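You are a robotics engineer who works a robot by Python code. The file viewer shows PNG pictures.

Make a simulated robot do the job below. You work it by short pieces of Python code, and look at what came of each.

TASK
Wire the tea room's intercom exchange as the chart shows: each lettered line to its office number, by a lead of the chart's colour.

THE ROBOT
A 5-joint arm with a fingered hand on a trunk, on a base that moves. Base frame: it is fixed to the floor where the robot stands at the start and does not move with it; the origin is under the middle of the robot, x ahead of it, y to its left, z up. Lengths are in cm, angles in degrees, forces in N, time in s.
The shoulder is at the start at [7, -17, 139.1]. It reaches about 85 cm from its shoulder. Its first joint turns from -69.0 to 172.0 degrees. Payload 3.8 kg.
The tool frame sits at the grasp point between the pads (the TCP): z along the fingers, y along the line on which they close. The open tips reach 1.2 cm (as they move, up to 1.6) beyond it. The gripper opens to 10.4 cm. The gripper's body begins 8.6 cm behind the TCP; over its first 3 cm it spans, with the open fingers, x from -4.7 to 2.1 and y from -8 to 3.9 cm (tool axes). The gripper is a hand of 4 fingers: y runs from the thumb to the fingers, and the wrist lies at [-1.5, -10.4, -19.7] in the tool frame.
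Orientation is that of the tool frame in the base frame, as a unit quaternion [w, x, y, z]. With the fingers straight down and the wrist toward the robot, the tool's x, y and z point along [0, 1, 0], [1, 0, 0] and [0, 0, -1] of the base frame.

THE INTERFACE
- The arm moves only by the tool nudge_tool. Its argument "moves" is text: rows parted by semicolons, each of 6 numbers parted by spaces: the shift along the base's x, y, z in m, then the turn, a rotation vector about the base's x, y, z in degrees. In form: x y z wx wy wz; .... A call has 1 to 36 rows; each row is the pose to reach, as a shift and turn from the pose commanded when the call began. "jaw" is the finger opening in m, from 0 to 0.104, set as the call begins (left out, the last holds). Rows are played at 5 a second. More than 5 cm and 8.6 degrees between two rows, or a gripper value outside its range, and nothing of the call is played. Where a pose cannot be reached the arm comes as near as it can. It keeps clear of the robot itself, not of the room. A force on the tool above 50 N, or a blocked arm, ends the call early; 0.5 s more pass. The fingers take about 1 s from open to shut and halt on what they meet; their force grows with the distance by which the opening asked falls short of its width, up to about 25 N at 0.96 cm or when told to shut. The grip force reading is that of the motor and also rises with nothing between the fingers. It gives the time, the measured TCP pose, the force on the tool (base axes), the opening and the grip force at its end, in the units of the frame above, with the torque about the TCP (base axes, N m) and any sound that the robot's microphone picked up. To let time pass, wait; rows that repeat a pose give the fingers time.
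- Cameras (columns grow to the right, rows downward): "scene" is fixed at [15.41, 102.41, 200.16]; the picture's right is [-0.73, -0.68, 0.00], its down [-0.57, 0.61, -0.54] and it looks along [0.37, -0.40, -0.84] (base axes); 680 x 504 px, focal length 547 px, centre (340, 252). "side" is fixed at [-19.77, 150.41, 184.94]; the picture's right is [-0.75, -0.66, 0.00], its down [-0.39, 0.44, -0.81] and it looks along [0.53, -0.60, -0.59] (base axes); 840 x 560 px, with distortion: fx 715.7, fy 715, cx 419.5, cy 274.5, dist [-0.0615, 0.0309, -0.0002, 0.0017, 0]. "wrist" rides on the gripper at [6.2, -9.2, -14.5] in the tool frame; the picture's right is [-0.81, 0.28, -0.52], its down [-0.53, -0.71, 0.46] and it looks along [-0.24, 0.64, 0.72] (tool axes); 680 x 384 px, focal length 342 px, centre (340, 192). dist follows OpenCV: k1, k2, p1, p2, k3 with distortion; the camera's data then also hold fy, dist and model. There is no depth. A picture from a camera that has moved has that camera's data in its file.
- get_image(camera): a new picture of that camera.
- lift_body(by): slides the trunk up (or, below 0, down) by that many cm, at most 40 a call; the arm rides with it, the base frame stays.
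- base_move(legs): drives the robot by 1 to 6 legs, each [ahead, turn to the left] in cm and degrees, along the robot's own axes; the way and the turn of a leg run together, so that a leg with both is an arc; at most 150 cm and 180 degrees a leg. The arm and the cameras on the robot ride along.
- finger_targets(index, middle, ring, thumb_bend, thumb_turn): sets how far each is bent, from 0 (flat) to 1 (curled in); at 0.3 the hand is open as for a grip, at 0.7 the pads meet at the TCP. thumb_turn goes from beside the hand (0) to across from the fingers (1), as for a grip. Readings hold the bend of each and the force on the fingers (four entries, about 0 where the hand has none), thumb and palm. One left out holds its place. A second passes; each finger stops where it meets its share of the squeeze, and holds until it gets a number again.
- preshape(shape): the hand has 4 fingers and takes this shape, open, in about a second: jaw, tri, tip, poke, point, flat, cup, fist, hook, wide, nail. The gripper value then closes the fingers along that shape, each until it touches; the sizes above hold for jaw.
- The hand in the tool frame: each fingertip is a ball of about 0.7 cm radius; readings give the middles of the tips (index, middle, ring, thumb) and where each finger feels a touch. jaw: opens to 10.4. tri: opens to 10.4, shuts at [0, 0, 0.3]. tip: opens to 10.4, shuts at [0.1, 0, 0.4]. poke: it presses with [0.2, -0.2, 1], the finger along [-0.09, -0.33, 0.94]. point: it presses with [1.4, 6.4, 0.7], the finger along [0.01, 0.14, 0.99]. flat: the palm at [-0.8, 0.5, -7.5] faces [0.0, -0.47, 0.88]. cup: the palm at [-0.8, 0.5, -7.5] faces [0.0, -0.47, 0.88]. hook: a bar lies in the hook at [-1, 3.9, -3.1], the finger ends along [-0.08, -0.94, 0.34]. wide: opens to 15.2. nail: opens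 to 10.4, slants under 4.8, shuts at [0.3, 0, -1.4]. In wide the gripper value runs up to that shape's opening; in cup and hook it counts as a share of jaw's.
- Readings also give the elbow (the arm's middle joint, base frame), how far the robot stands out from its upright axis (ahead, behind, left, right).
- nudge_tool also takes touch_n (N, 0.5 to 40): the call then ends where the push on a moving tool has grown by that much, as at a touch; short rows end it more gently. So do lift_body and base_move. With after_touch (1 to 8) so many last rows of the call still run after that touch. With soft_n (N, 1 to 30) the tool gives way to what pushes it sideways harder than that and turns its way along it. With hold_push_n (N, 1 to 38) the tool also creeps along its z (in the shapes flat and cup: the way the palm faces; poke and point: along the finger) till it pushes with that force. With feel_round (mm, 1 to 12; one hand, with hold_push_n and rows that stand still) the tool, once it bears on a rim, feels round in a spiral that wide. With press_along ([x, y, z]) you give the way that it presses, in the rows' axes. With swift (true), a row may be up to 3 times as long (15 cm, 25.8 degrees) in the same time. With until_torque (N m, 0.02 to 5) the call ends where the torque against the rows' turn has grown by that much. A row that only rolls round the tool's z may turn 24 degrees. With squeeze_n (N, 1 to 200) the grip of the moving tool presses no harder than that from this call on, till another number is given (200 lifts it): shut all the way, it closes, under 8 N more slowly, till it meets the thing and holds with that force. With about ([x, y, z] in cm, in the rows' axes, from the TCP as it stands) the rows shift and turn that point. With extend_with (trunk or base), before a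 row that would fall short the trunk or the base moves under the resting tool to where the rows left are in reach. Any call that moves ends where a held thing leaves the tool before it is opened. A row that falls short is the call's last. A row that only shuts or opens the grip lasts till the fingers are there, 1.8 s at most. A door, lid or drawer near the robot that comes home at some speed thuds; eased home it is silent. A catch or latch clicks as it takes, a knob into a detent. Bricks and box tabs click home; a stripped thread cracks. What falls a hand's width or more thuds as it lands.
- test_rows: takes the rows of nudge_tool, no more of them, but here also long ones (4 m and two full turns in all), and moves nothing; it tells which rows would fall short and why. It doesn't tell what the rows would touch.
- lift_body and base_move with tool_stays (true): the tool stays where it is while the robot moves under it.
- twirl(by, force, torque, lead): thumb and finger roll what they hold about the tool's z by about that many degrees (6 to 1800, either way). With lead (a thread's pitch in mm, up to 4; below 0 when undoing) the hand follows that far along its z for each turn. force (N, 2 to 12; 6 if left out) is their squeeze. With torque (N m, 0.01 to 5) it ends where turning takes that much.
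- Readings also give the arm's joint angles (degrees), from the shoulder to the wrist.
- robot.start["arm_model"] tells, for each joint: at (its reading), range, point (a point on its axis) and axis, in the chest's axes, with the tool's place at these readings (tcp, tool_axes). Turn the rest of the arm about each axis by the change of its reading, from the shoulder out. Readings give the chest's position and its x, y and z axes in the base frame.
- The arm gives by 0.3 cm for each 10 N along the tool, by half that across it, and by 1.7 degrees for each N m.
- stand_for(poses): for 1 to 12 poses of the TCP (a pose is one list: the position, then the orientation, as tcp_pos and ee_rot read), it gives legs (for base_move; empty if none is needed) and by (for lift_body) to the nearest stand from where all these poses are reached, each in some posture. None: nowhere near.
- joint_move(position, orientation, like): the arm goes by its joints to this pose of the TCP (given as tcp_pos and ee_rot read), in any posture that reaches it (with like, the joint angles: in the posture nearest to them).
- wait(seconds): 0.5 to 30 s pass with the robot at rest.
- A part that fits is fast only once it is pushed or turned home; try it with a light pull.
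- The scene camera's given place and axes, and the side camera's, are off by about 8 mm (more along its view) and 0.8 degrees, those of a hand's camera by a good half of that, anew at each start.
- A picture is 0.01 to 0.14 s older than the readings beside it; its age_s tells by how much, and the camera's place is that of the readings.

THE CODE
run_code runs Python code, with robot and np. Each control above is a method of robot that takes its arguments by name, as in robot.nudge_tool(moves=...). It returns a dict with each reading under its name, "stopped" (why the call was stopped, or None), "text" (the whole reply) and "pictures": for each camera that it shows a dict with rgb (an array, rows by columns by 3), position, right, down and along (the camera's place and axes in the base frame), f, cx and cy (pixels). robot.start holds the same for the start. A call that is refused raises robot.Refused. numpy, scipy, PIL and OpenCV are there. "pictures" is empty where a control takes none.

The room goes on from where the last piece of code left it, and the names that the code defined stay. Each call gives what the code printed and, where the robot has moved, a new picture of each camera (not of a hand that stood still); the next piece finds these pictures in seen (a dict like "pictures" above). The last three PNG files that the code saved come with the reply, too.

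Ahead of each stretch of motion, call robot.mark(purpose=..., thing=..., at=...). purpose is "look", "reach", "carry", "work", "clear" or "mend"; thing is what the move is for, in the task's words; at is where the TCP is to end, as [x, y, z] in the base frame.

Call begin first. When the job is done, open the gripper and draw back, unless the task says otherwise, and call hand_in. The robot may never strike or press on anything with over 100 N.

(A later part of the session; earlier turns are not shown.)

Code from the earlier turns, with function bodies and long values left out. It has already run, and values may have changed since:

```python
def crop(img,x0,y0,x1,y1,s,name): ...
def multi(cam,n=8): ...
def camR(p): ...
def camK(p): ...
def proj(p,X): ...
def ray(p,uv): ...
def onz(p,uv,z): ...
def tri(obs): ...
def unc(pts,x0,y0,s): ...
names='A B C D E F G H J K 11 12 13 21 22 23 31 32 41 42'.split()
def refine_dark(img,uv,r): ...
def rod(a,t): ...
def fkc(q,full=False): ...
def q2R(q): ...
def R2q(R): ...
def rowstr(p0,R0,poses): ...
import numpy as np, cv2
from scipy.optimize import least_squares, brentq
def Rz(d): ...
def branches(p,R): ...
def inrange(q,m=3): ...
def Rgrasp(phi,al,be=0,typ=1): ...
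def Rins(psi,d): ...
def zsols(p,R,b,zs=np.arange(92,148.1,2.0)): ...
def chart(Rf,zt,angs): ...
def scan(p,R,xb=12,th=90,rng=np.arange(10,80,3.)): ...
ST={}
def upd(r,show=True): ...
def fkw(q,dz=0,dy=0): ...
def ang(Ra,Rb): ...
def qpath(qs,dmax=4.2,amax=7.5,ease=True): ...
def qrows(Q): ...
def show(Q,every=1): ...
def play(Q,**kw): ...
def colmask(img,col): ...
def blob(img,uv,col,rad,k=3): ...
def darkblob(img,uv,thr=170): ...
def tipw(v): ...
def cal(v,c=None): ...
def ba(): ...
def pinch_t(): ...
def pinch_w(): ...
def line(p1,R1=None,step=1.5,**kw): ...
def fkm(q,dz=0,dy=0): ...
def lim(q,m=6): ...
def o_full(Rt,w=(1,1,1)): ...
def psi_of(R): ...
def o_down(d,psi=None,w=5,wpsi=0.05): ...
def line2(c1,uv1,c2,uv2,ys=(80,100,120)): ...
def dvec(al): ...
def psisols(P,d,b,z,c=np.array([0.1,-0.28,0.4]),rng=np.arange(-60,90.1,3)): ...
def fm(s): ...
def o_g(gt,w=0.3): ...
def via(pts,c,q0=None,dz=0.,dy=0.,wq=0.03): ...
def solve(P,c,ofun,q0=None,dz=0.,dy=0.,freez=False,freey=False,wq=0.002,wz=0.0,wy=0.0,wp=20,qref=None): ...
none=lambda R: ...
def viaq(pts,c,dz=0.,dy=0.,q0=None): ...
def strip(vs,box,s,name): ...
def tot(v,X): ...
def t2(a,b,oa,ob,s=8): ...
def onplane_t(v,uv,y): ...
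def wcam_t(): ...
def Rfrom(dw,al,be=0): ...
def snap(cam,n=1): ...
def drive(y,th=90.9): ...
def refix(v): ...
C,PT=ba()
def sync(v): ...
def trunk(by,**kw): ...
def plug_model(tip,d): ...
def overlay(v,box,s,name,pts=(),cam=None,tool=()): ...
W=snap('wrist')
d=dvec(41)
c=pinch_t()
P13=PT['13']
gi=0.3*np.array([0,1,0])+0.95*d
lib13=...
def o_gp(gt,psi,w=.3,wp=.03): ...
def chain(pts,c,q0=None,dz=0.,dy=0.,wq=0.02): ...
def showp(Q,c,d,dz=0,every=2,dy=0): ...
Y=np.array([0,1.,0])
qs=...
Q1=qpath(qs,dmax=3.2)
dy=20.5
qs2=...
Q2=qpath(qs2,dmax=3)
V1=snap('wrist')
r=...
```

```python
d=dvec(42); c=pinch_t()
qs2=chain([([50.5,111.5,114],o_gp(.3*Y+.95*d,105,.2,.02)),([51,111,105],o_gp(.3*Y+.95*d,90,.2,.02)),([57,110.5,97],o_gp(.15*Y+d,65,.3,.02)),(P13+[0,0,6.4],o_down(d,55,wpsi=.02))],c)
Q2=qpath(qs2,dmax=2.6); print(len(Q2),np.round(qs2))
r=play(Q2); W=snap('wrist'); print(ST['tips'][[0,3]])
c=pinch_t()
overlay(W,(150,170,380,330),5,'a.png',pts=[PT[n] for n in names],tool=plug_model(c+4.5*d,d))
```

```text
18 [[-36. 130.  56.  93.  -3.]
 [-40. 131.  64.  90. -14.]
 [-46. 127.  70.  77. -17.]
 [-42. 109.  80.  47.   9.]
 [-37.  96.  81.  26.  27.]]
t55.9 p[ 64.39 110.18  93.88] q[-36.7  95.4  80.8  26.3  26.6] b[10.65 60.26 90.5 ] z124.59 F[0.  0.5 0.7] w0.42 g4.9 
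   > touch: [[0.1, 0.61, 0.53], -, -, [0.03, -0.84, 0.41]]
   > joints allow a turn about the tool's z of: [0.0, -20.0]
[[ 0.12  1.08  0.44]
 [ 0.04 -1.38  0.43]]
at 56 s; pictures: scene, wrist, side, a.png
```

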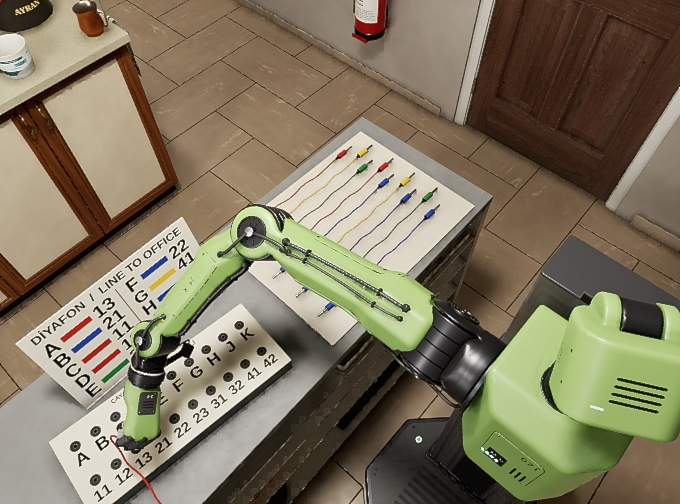

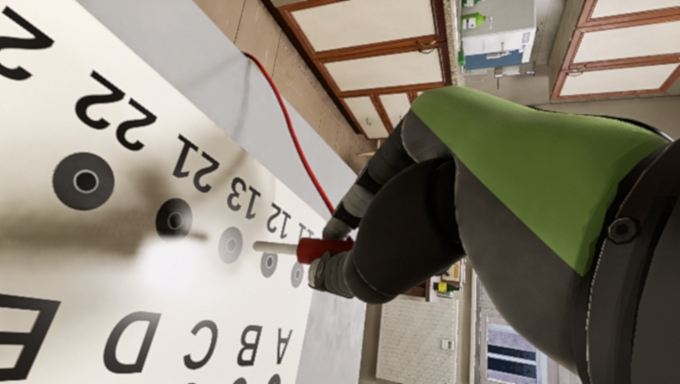

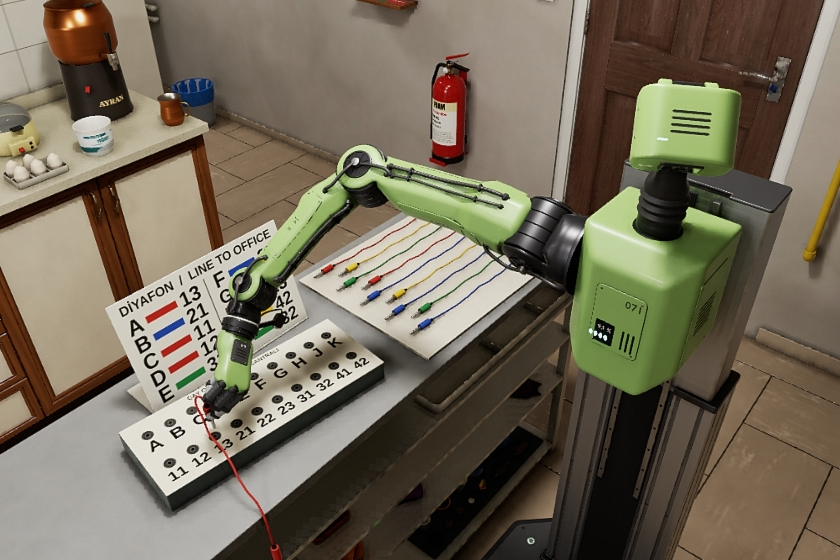

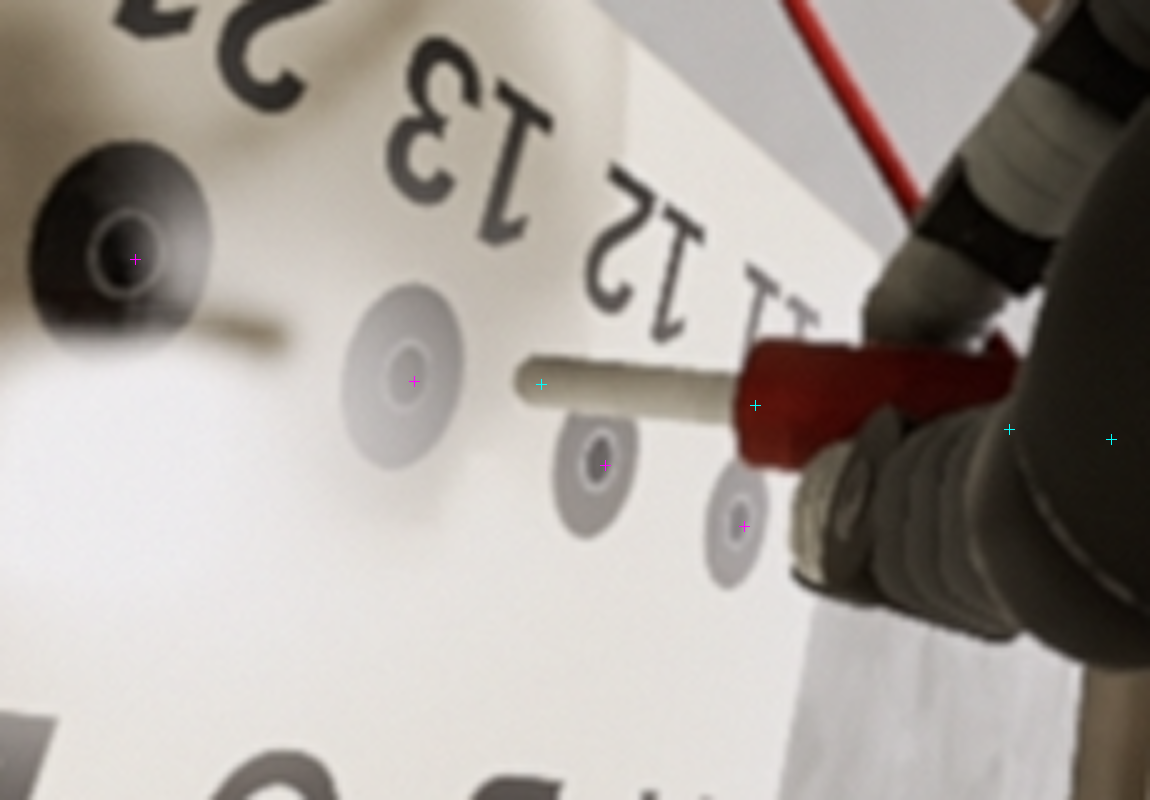

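```python
D=snap('side'); sync(W)
tm=plug_model(c+4.5*d,d); twm=W['tp']+tm@W['tR'].T
overlay(D,(185,390,245,465),12,'a.png',pts=np.r_[twm,[PT['13'],PT['12'],PT['21']]]); print(twm)
```

```text
[[ 64.69 110.35  88.79]
 [ 64.69 110.34  91.64]
 [ 64.69 110.33  94.64]
 [ 64.69 110.33  95.74]]
at 57 s; pictures: a.png
```

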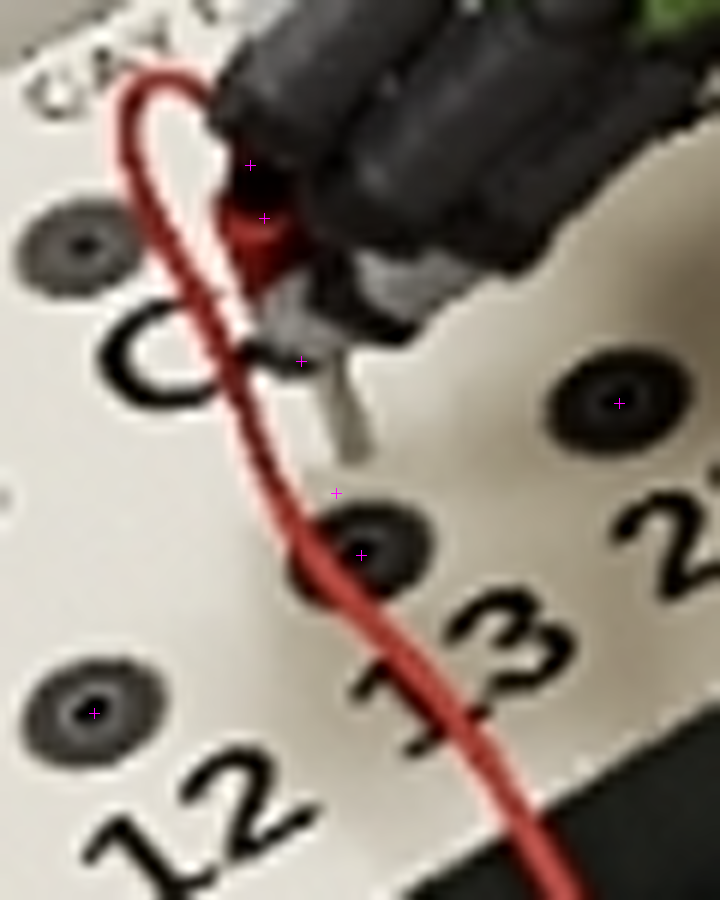

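```python
lib14=r'''
def fitplug(W,obs,c0,d0,prior=True):
    """obs: (view, s along axis from the tip or None for any point on the axis, uv, sigma). returns tool-frame tip and direction"""
    def un(x):
        d=d0+np.cross(x[3:6],d0); d/=np.linalg.norm(d); return x[:3],d
    def res(x):
        tip,d=un(x); T=W['tp']+W['tR']@tip; Dw=W['tR']@d; r=[]
        for v,s,uv,sg in obs:
            cv=cal(v)
            if s is None:
                a,b=proj(cv,[T,T-5*Dw]); t=(b-a)/np.linalg.norm(b-a); e=np.array(uv)-a; r.append([(e[0]*t[1]-e[1]*t[0])/sg])
            else: r.append((proj(cv,T-s*Dw)[0]-uv)/sg)
        if prior:
            e=(tip-c0)-d*((tip-c0)@d); r.append([e[1]/.06,np.hypot(e[0],e[2])/.25])
        r.append(x[3:6]/.15)
        return np.concatenate(r)
    s=least_squares(res,np.r_[c0+4.5*d0,0,0,0]); tip,d=un(s.x); e=(tip-c0)-d*((tip-c0)@d)
    print('tip',tip,'d',d,'alpha %.1f yaw %.1f len %.2f'%(np.degrees(np.arctan2(d[0],d[2])),np.degrees(np.arcsin(d[1])),(tip-c0)@d),'off',e,'res',np.round(s.fun,1))
    return tip,d
'''
exec(lib14)
uw=lambda p:unc([p],150,170,5)[0]; ud=lambda p:unc([p],185,390,12)[0]
tip,d1=fitplug(W,[(W,0,uw((515,380)),.7),(W,2.85,uw((752,403)),1.),(D,0,ud((360,467)),.4),(D,None,ud((333,375)),.4),(D,5.85,ud((253,215)),.7)],c,d)
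print(W['tp']+W['tR']@tip, W['tR']@d1)
cW=cal(W)
print([onz(cW,uw(u),87.14)[0]-PT[n] for n,u in (('21',(126,255)),('13',(407,376)),('12',(597,460)),('11',(738,522)))])
```

```text
tip [ 3.41 -0.45  3.38] d [ 0.74 -0.06  0.67] alpha 47.5 yaw -3.6 len 4.45 off [ 0.05 -0.02 -0.06] res [ 0.6  0.1 -0.5 -0.1  1.1 -0.4 -1.3  0.8  0.6 -0.4  0.3  0.3  0.6 -0.3]
[ 64.74 109.77  88.87] [ 0.01 -0.11 -0.99]
[array([-0.01, -0.11,  0.  ]), array([-0.04, -0.15,  0.  ]), array([-0.05, -0.23,  0.  ]), array([-0.05, -0.23,  0.  ])]
at 57 s; pictures: none, as the robot has not moved
```

```python
robot.mark(purpose='work',thing='red plug into jack 13',at=[64.6,110.0,89.0])
T=PT['13']+[-0.03,-0.05,0.9]
q,_,_,cost=solve(T,tip,o_down(d1,psi_of(ST['R']),wpsi=.02)); print(q-ST['q'],cost)
r=play(qpath([ST['q'],q],dmax=1,amax=3)); W=snap('wrist'); print(W['tp']+W['tR']@tip-PT['13'], W['tR']@d1)
overlay(W,(190,200,340,290),7,'a.png',pts=[PT[n] for n in names],tool=plug_model(tip,d1))
r=trunk(-3.9,touch_n=3); W=snap('wrist'); print(W['tp']+W['tR']@tip-PT['13'], W['tR']@d1,r['moment'],ST['tips'][[0,3]])
overlay(W,(230,200,380,290),7,'b.png',pts=[PT[n] for n in names],tool=plug_model(tip,d1))
```

```text
[ 4.32 -7.72  0.32 -0.82 -6.96] 0.0014211081667019458
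t57.7 p[ 64.63 109.98  93.08] q[-32.3  87.6  80.8  25.8  19.5] b[10.65 60.26 90.5 ] z124.59 F[-1.  -0.5 -0.3] w0.42 g5.1 
   > touch: [[0.08, 0.61, 0.51], -, -, [-0.06, -0.78, 0.38]]
   > joints allow a turn about the tool's z of: [0.0, 0.0]
[ 0.2  -0.18  1.07] [-0.  0. -1.]
t60.0 p[ 64.56 110.06  90.9 ] q[-32.2  87.6  80.9  25.7  19.5] b[10.65 60.26 90.5 ] z122.41 F[-0.4  0.5 -0.3] w0.42 g4.6 STOP: the force on the tool changed by as much as was asked; the commanded pose is now the measured one
   > touch: [[0.1, 0.63, 0.44], -, -, [-0.03, -0.78, 0.39]]
   > stopped: the force on the tool changed by as much as was asked; the commanded pose is now the measured one
[ 0.06 -0.04 -1.03] [-0.  0. -1.] [0.03, -0.01, 0.0] [[ 0.12  1.08  0.44]
 [ 0.04 -1.38  0.43]]
at 60 s; pictures: scene, wrist, side, a.png, b.png
```

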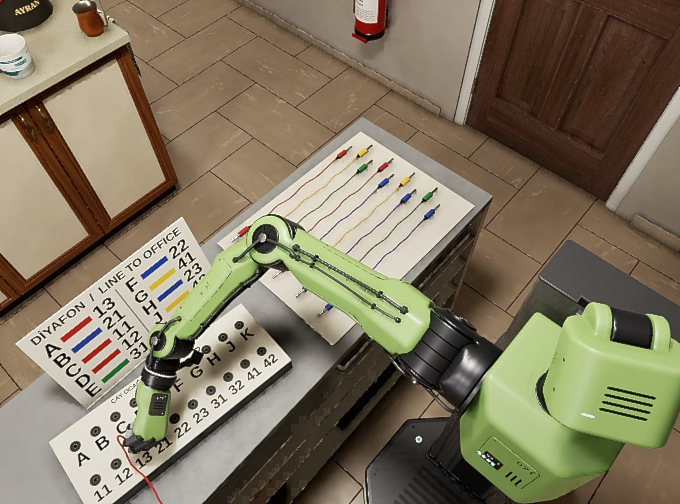

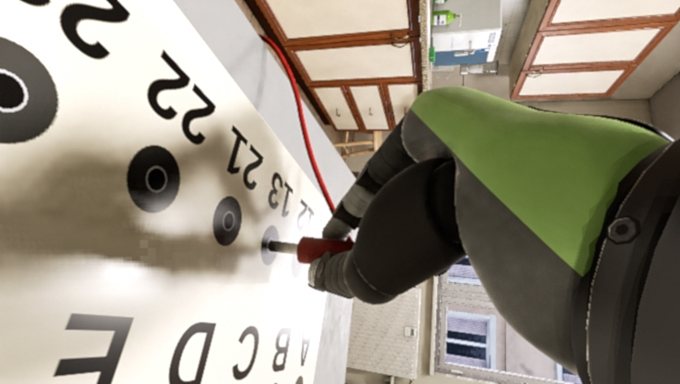

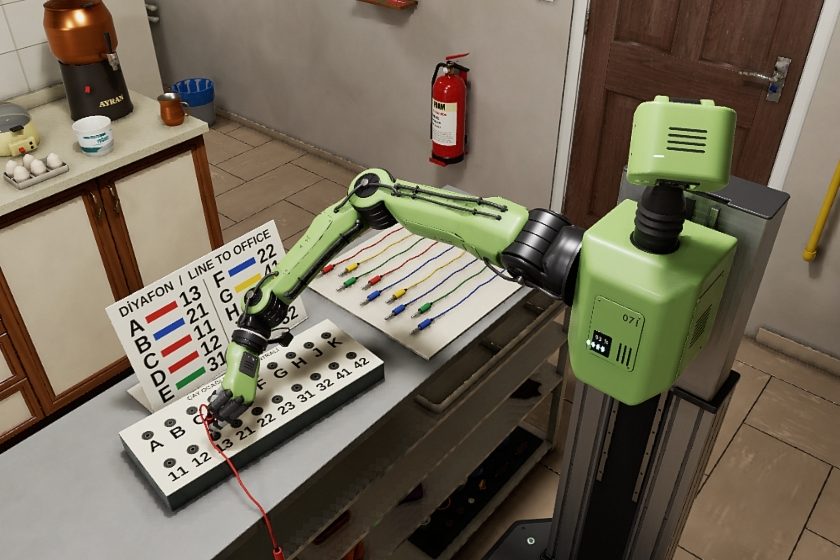

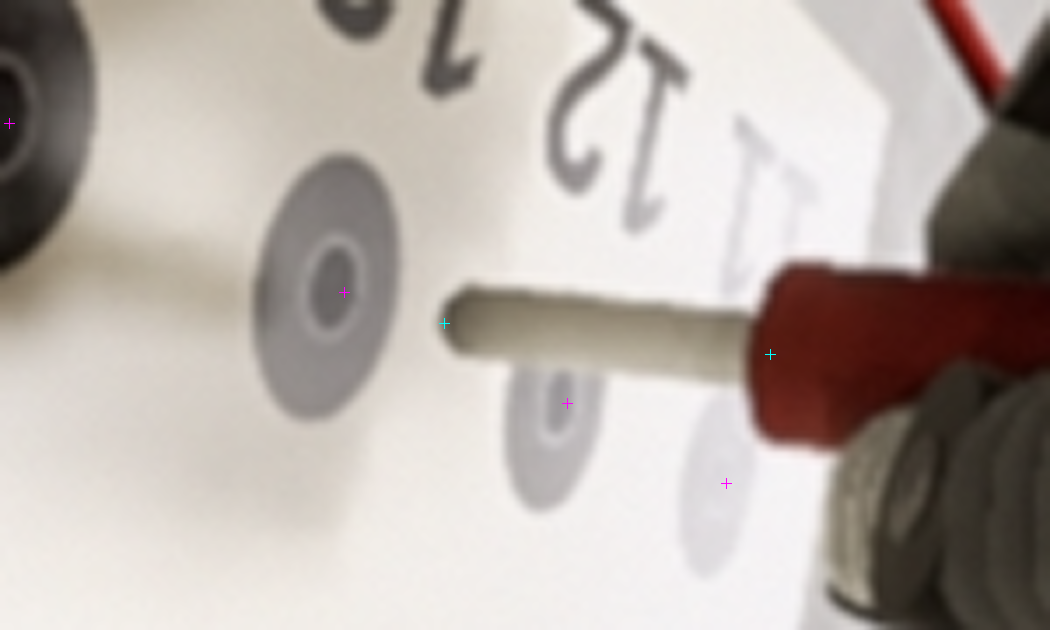

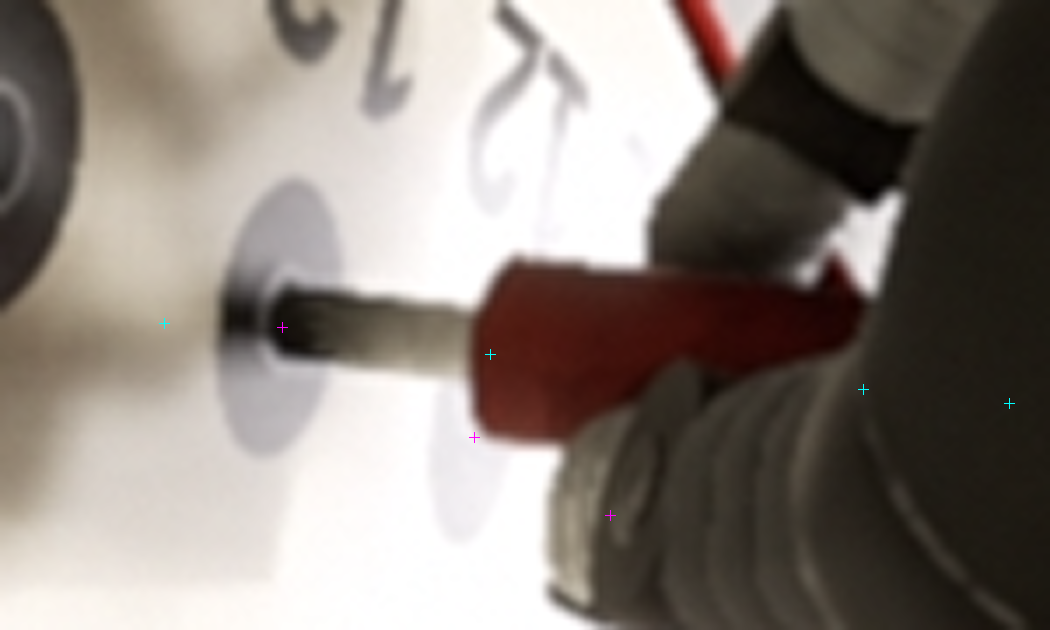

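```python
r=upd(robot.nudge_tool(moves='0 0 0 0 0 0',squeeze_n=10)); print(r['finger forces'])
r=trunk(-2.1,touch_n=13); W=snap('wrist'); print(W['tp']+W['tR']@tip-PT['13'], r['moment'],ST['tips'][[0,3]],r['finger forces'])
overlay(W,(230,200,380,290),7,'b.png',pts=[PT[n] for n in names],tool=plug_model(tip,d1))
```

```text
t60.7 p[ 64.6  110.05  90.86] q[-32.3  87.7  80.9  25.7  19.5] b[10.65 60.26 90.5 ] z122.39 F[-0.4 -0.2 -0.5] w0.57 g10.1 
   > mean force: [-0.34, 0.22, -0.46]
   > touch: [[0.06, 0.75, 0.38], -, -, [0.03, -0.81, 0.41]]
   > joints allow a turn about the tool's z of: [0.0, 0.0]
[10.6, 0.0, 0.0, 0.1, 10.6, 0.1]
t62.6 p[ 64.49 110.1   89.43] q[-32.   87.7  81.   25.6  19.3] b[10.65 60.26 90.5 ] z120.70 F[-1.  -2.1  2.3] w0.65 g10.2 STOP: the force on the tool changed by as much as was asked; the commanded pose is now the measured one
   > touch: [[-0.03, 0.64, 0.43], -, -, [-0.14, -0.75, 0.31]]
   > stopped: the force on the tool changed by as much as was asked; the commanded pose is now the measured one
[ 0.02  0.09 -2.52] [-0.01, 0.01, 0.03] [[ 0.12  1.08  0.44]
 [-0.24 -1.36  0.33]] [11.2, 0.0, 0.0, 0.0, 11.4, 0.0]
at 63 s; pictures: scene, wrist, side, b.png
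```

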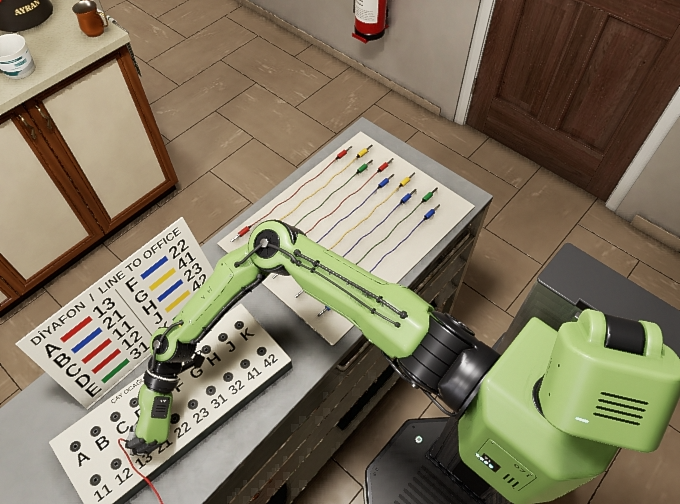

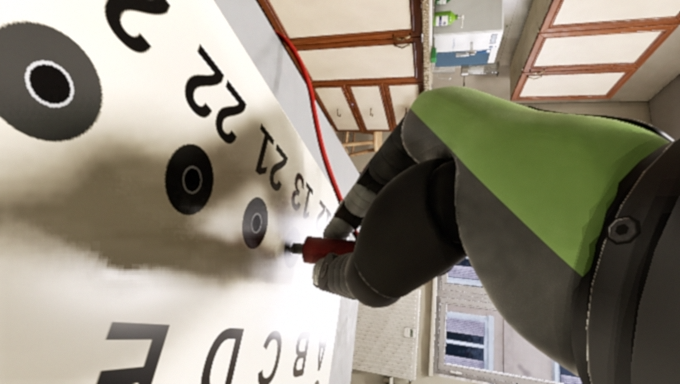

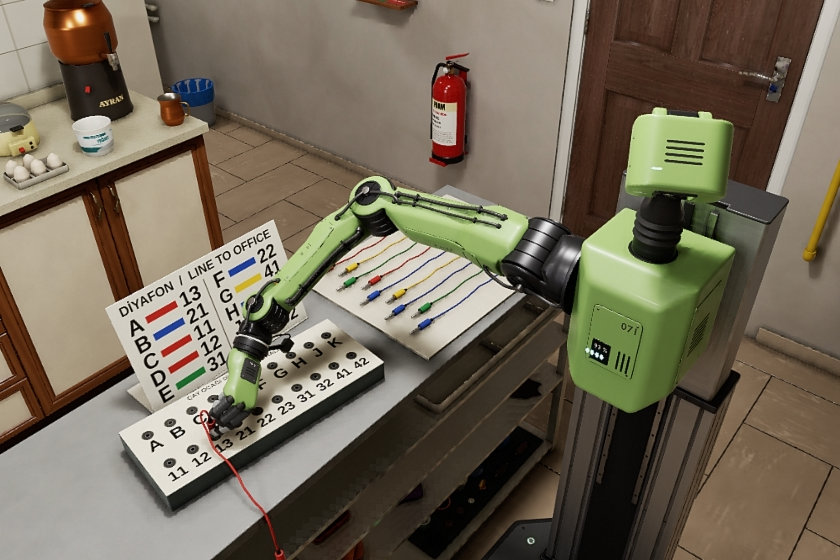

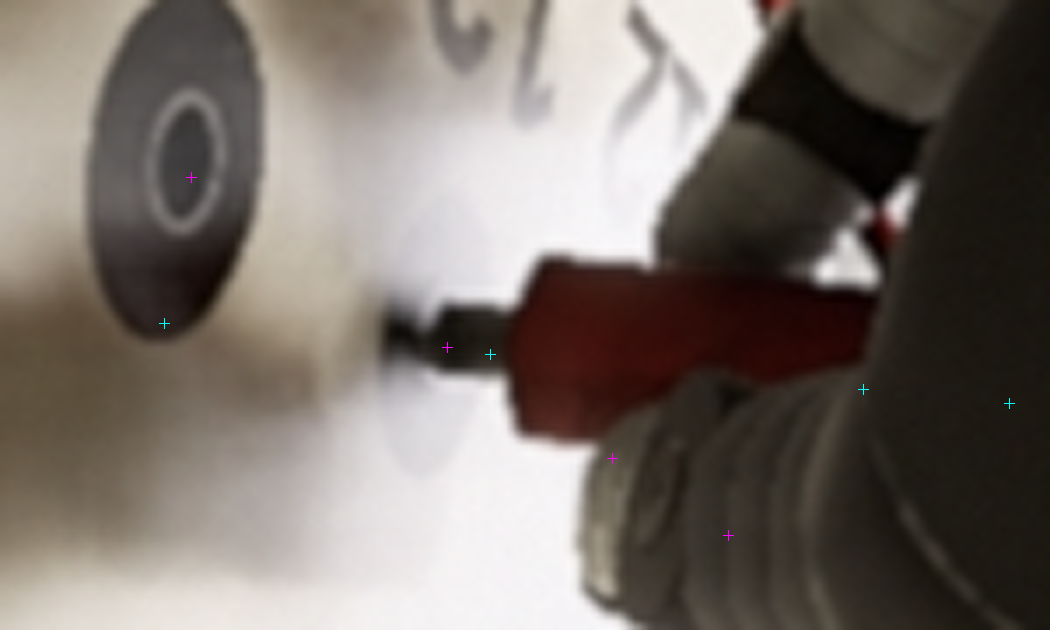

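```python
r=upd(robot.nudge_tool(moves='0 0 0 0 0 0',squeeze_n=17)); print(r['finger forces'])
r=trunk(-1.2,touch_n=18); W=snap('wrist'); print(W['tp']+W['tR']@tip-PT['13'], r['moment'],ST['tips'][[0,3]],r['finger forces'])
overlay(W,(230,200,380,290),7,'b.png',pts=[PT[n] for n in names],tool=plug_model(tip,d1))
```

```text
t63.2 p[ 64.51 110.11  89.44] q[-32.   87.7  81.   25.5  19.3] b[10.65 60.26 90.5 ] z120.71 F[-0.5 -2.4  2.4] w0.62 g16.7 
   > mean force: [-0.7, -1.99, 2.42]
   > touch: [[0.09, 0.75, 0.41], -, -, [-0.11, -0.79, 0.23]]
   > joints allow a turn about the tool's z of: [0.0, 0.0]
[17.3, 0.1, 0.0, 0.0, 17.3, 0.0]
t64.5 p[ 64.54 110.16  88.5 ] q[-31.8  88.   80.9  25.6  19.6] b[10.65 60.26 90.5 ] z119.48 F[ 0.7 -6.4 12.6] w0.61 g17.0 
   > touch: [[0.06, 0.71, 0.41], -, -, [-0.15, -0.78, 0.28]]
   > heard: snap
[ 0.16  0.13 -3.38] [0.0, -0.02, -0.01] [[ 0.12  1.08  0.44]
 [-0.28 -1.29  0.29]] [17.3, 0.0, 0.0, 0.1, 19.6, 0.1]
at 65 s; pictures: scene, wrist, side, b.png
```

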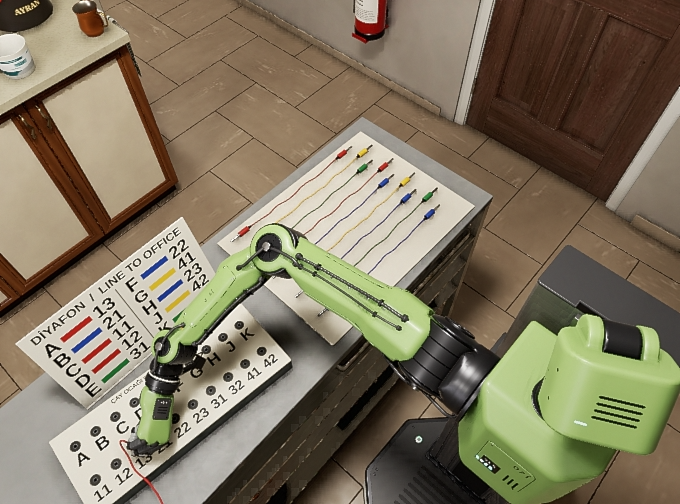

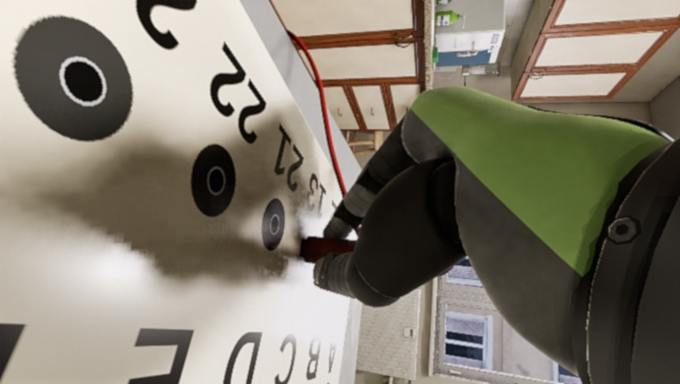

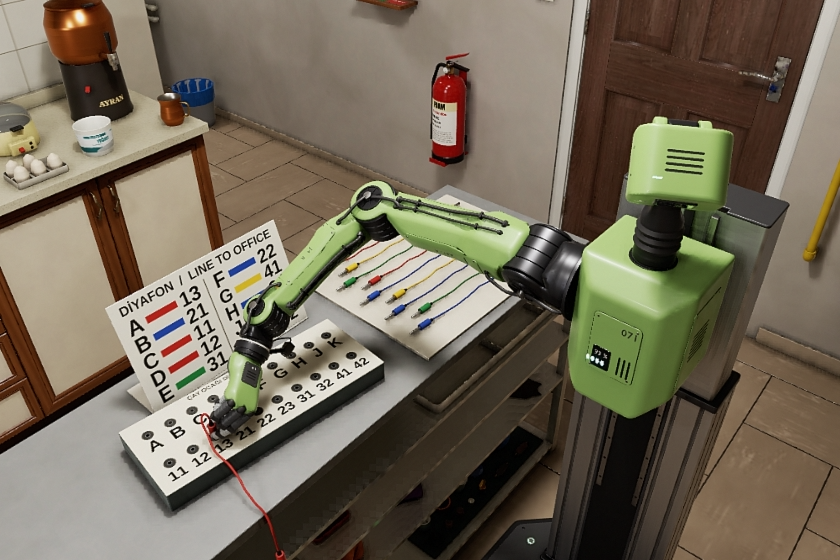

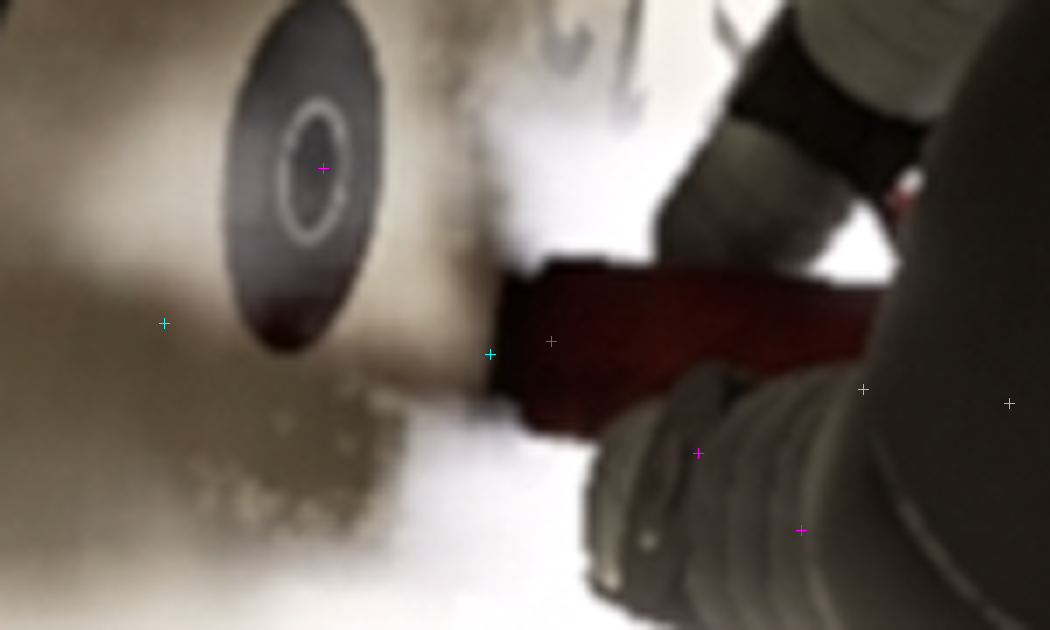

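```python
r=trunk(0.75); W=snap('wrist'); print(W['tp']+W['tR']@tip-PT['13'], ST['tips'][[0,3]],r['finger forces'])
overlay(W,(230,200,380,290),5,'b.png',pts=[PT[n] for n in names],tool=plug_model(tip,d1))
```

```text
t65.2 p[ 64.55 110.15  88.69] q[-32.1  87.6  81.1  25.4  19.2] b[10.65 60.27 90.5 ] z120.19 F[ 0.  -1.5 -2.2] w0.61 g17.4 
   > touch: [[0.14, 0.69, 0.4], -, -, [-0.05, -0.86, 0.33]]
[ 0.06  0.11 -3.26] [[ 0.2   1.06  0.48]
 [ 0.   -1.32  0.29]] [16.4, 0.0, 0.0, 0.0, 17.2, 0.0]
at 65 s; pictures: scene, wrist, side, b.png
```

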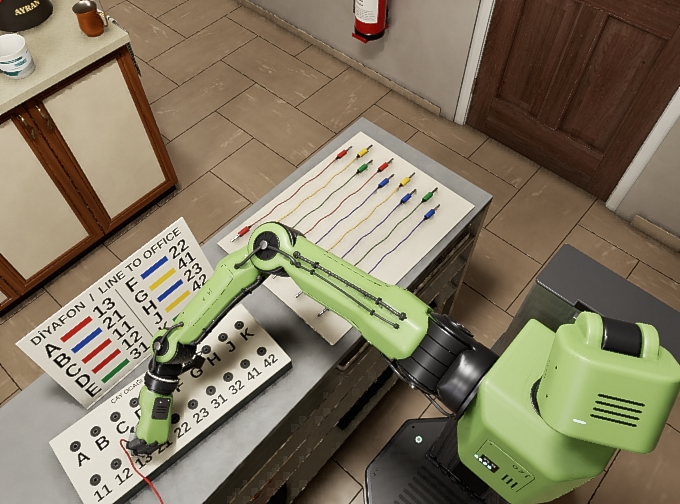

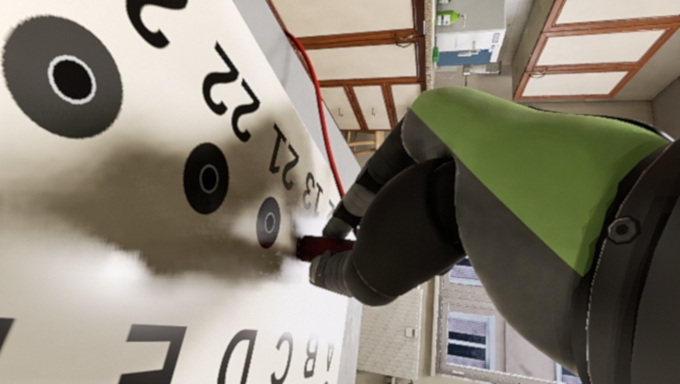

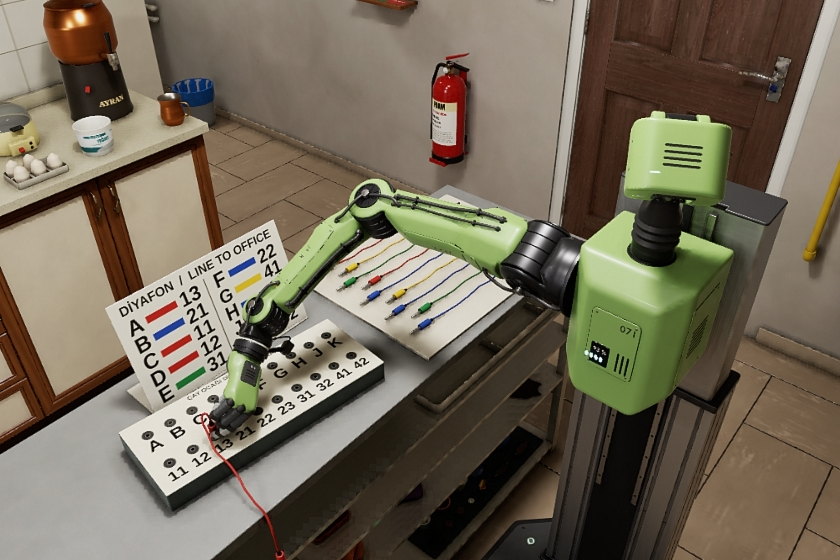

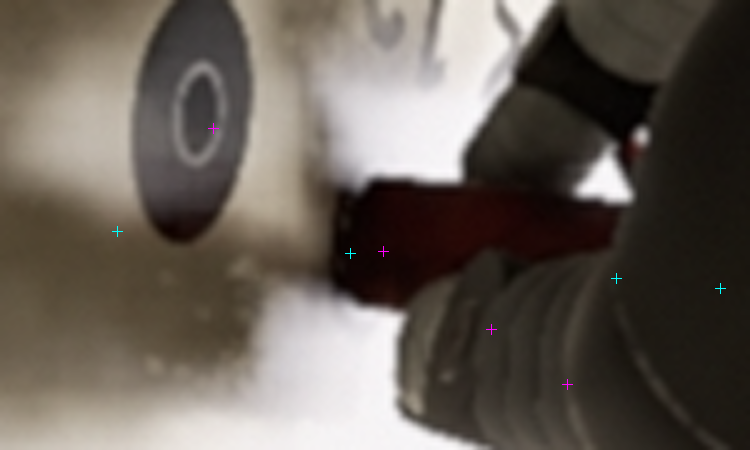

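```python
lib15=r'''
def release(back=4.5,extra=(),jaw=0.025):
    c=np.array([0.05,-0.1,0.36]); R=ST['R']; P=ST['p']+R@c; z=R[:,2]
    pts=[(P-z*2.0,o_full(R,(.2,.2,.05))),(P-z*back+[0,0,.5],o_full(R,(.1,.1,.03)))]+list(extra)
    qs=chain(pts,c); Q=qpath(qs,dmax=3.5)
    return [ST['q']]*2+Q, qs
'''
exec(lib15)
D=snap('side'); cD=cal(D)
crop(D['rgb'],230,490,320,560,10,'a.png')
for u in ((274,545),(279,555)):
    v=ray(cD,u)[0]; print([np.round(cD['position']+v*(x-cD['position'][0])/v[0],1) for x in (46.5,47.5,48.3)])
for yb in (60.3,65,70):
  for z in (120.2,125):
    print(yb,z,fm(psisols([47.3,111,73],dvec(42),(10.65,yb,90.5),z)),'| L',fm(psisols(PT['A']+[0,0,1.5],dvec(42),(10.65,yb,90.5),z)))
```

```text
[array([ 46.5, 113.5,  75.6]), array([ 47.5, 112.9,  74. ]), array([ 48.3, 112.5,  72.6])]
[array([ 46.5, 113. ,  71.9]), array([ 47.5, 112.4,  70.2]), array([ 48.3, 112. ,  68.9])]
60.3 120.2 24[-4, 24, 100, -46, -25] | L -12[35, 41, 62, -60, -14]
60.3 125 26[-4, 22, 91, -36, -29] | L -9[33, 40, 57, -51, -14]
65 120.2 26[-14, 29, 108, -45, -21] | L 7[-61, 122, 79, -22, 93] -19[26, 45, 73, -68, -4]
65 125 28[-13, 25, 98, -35, -25] | L -15[23, 44, 69, -59, -4]
70 120.2 31[-25, 36, 114, -39, -15] | L 43[-36, 93, 73, 18, 36] -28[19, 49, 81, -77, 7]
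70 125 32[-23, 30, 104, -30, -21] | L -22[14, 48, 78, -67, 7]
at 65 s; pictures: a.png
```

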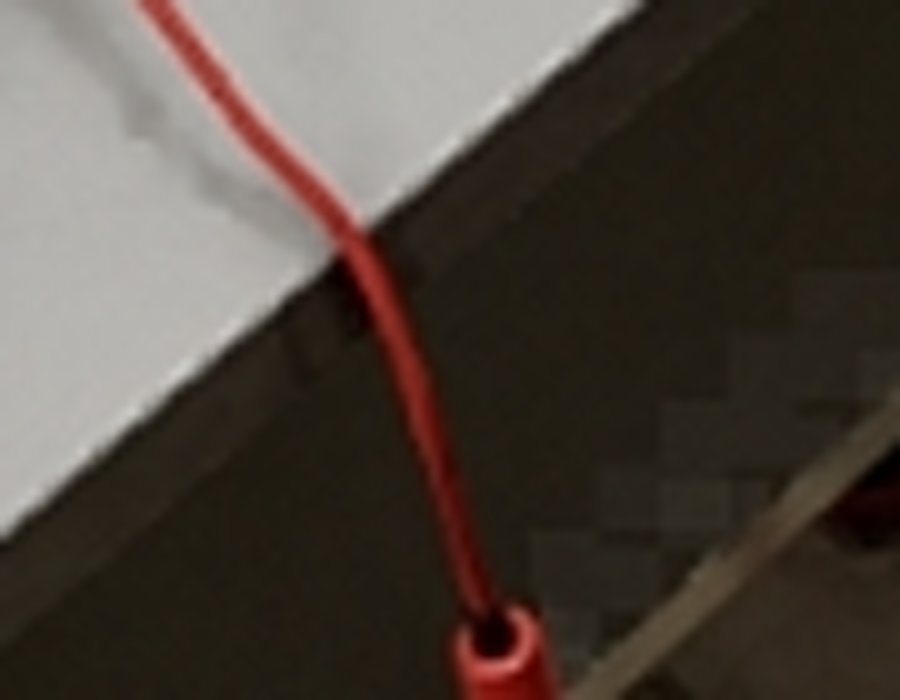

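```python
c=np.array([0.05,-0.1,0.36]); d=dvec(42); dy=9.7
H=np.array([45.8,113.3,71.3])
qg,_,_,cost=solve(H,c,o_down(d),q0=[-25,36,114,-39,-15],dy=dy); pg,Rg=fkm(qg,0,dy); print(qg,psi_of(Rg),cost)
pre=H-Rg[:,2]*7+[-1.5,0,-1]
qp,_,_,cost=solve(pre,c,o_down(d,psi_of(Rg),w=.2,wpsi=.1),q0=qg,dy=dy); print(qp,cost)
Q,qs=release(extra=[([56,103,96],o_down(d,45,w=.05,wpsi=.03)),([43,101,89],o_down(d,35,w=.05,wpsi=.03),qp)])
Q=[ST['q']]*2+qpath(qs+[qp],dmax=3.8); print(len(Q)); showp(Q,c,d)
```

```text
[-19.84  29.31 109.38 -38.79 -21.34] 30.66783764510516 0.0002658168465864905
[-23.33  25.06 123.77 -49.59 -26.79] 0.05246765692348321
41
[-32  88  81  25  19] pinch [ 64.7 110.3  88.4] pin [-0.01  0.12 -0.99] g [ 0.74 -0.06  0.67] psi 66
[-33  88  79  30  18] pinch [ 64.6 110.   88.7] pin [-0.02  0.11 -0.99] g [ 0.74 -0.06  0.67] psi 69
[-34  91  72  47  15] pinch [ 64.2 108.4  90.5] pin [-0.05  0.1  -0.99] g [ 0.73 -0.08  0.68] psi 82
[-36  94  69  63  12] pinch [ 61.5 106.5  92.8] pin [-0.11  0.08 -0.99] g [ 0.72 -0.11  0.68] psi 97
[-38  99  69  76   8] pinch [ 57.8 104.3  94.9] pin [-0.16  0.03 -0.99] g [ 0.71 -0.15  0.69] psi 114
[-40 101  71  79  -3] pinch [ 55.6 103.5  95.3] pin [-0.14  0.1  -0.98] g [ 0.77 -0.08  0.63] psi 121
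[-41  99  79  64 -18] pinch [ 53.6 105.7  92.2] pin [-0.02  0.31 -0.95] g [0.85 0.13 0.51] psi 113
[-41  96  89  47 -32] pinch [ 51.2 107.3  89.6] pin [ 0.12  0.49 -0.86] g [0.85 0.34 0.4 ] psi 106
[-42  93  99  29 -44] pinch [ 48.8 108.   88. ] pin [ 0.26  0.61 -0.75] g [0.79 0.53 0.29] psi 101
[-42  90 108  11 -56] pinch [ 46.6 107.8  87.2] pin [ 0.39  0.69 -0.61] g [0.69 0.7  0.21] psi 97
[-42  87 118  -6 -68] pinch [ 44.7 106.9  87.2] pin [ 0.51  0.72 -0.47] g [0.55 0.82 0.14] psi 94
[-42  83 127 -24 -79] pinch [ 43.3 105.1  87.8] pin [ 0.61  0.72 -0.34] g [0.39 0.91 0.1 ] psi 91
[-42  75 136 -41 -88] pinch [ 42.9 102.2  88. ] pin [ 0.71  0.66 -0.25] g [0.27 0.96 0.1 ] psi 85
[-41  64 136 -45 -85] pinch [ 44.2 100.6  86.1] pin [ 0.79  0.5  -0.36] g [0.39 0.91 0.13] psi 73
[-38  56 135 -47 -79] pinch [ 44.7 100.2  84.8] pin [ 0.8   0.35 -0.48] g [0.54 0.83 0.17] psi 64
[-35  49 134 -48 -71] pinch [ 44.9 100.   83.5] pin [ 0.75  0.23 -0.62] g [0.66 0.71 0.23] psi 55
[-32  43 132 -49 -63] pinch [ 44.7 100.1  82. ] pin [ 0.66  0.12 -0.74] g [0.75 0.57 0.32] psi 48
[-30  38 130 -49 -54] pinch [ 44.  100.2  80.4] pin [ 0.52  0.05 -0.85] g [0.8  0.42 0.43] psi 42
[-27  33 128 -49 -44] pinch [ 43.  100.5  78.6] pin [ 0.34 -0.   -0.94] g [0.79 0.26 0.55] psi 38
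[-25  28 126 -50 -34] pinch [ 41.6 100.9  76.8] pin [ 0.15 -0.02 -0.99] g [0.73 0.11 0.67] psi 34
[-23  25 124 -50 -27] pinch [ 40.4 101.2  75.5] pin [-0.   -0.02 -1.  ] g [0.66 0.01 0.75] psi 33
[-23  25 124 -50 -27] pinch [ 40.4 101.2  75.5] pin [-0.   -0.02 -1.  ] g [0.66 0.01 0.75] psi 33
at 65 s; pictures: none, as the robot has not moved
```

```python
lib16=r'''
WJ=np.array([1.3,1.3,1,.7,.5])
def flow(points,qend,c,dz=0.,dy=0.,q0=None,fr=None):
    """through world points with the least departure from the straight joint path"""
    q0=ST['q'] if q0 is None else np.array(q0,float); qend=np.array(qend,float)
    pe,Re=fkm(qend,dz,dy); ps,Rs=fkm(q0,dz,dy); P=[ps+Rs@c]+[np.array(p,float) for p in points]+[pe+Re@c]
    L=np.cumsum([np.linalg.norm(a-b) for a,b in zip(P[:-1],P[1:])]); fr=L[:-1]/L[-1] if fr is None else fr
    qs=[q0]
    for p,f in zip(points,fr):
        qr=q0+(qend-q0)*f; q,_,_,_=solve(np.array(p,float),c,none,q0=qr,qref=qr,dz=dz,dy=dy,wq=0.03*WJ); qs.append(q)
    return qs+[qend]
'''
exec(lib16)
P=ST['p']+ST['R']@c; z=ST['R'][:,2]
qs=flow([P-z*2.2,P-z*5,[54,103,94],[43,101,87]],qp,c,fr=[0,0.02,.3,.65])
Q=[ST['q']]*2+qpath(qs,dmax=3.8); print(len(Q)); showp(Q,c,d)
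```

```text
30
[-32  88  81  25  19] pinch [ 64.7 110.3  88.4] pin [-0.01  0.12 -0.99] g [ 0.74 -0.06  0.67] psi 66
[-32  88  79  30  21] pinch [ 64.6 110.   88.8] pin [-0.05  0.1  -0.99] g [ 0.72 -0.09  0.69] psi 69
[-32  89  72  47  26] pinch [ 64.  108.1  90.5] pin [-0.21  0.05 -0.98] g [ 0.64 -0.21  0.74] psi 84
[-31  89  69  63  27] pinch [ 60.8 106.   92.7] pin [-0.35  0.02 -0.94] g [ 0.6  -0.35  0.73] psi 103
[-28  85  71  74  22] pinch [ 56.1 103.9  94.1] pin [-0.46  0.05 -0.88] g [ 0.65 -0.46  0.61] psi 117
[-28  78  75  75   8] pinch [ 52.3 102.6  92.7] pin [-0.5   0.21 -0.84] g [ 0.78 -0.45  0.43] psi 118
[-30  73  80  72  -9] pinch [ 49.8 102.1  90.7] pin [-0.43  0.41 -0.81] g [ 0.91 -0.33  0.27] psi 114
[-33  68  85  66 -27] pinch [ 47.3 101.6  89.2] pin [-0.33  0.59 -0.74] g [ 0.98 -0.17  0.11] psi 109
[-35  62  92  57 -44] pinch [ 44.1 101.   87.6] pin [-0.19  0.74 -0.64] g [ 1.   -0.02 -0.04] psi 103
[-35  52 101  40 -46] pinch [ 40.8 102.   85.3] pin [-0.07  0.73 -0.68] g [ 1.   -0.07  0.01] psi 92
[-34  45 108  23 -45] pinch [ 40.1 103.5  83.1] pin [ 0.04  0.65 -0.76] g [ 0.99 -0.09  0.13] psi 81
[-32  39 112   5 -43] pinch [ 40.2 104.3  80.9] pin [ 0.12  0.52 -0.85] g [ 0.96 -0.09  0.28] psi 71
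[-30  34 117 -12 -39] pinch [ 40.6 104.2  78.8] pin [ 0.14  0.35 -0.93] g [ 0.9  -0.08  0.44] psi 60
[-27  30 120 -29 -34] pinch [ 40.8 103.3  77.1] pin [ 0.1   0.18 -0.98] g [ 0.8  -0.05  0.59] psi 49
[-24  26 123 -46 -28] pinch [ 40.5 101.7  75.7] pin [ 0.02  0.02 -1.  ] g [ 0.69 -0.    0.72] psi 37
[-23  25 124 -50 -27] pinch [ 40.4 101.2  75.5] pin [-0.   -0.02 -1.  ] g [0.66 0.01 0.75] psi 33
at 65 s; pictures: none, as the robot has not moved
```

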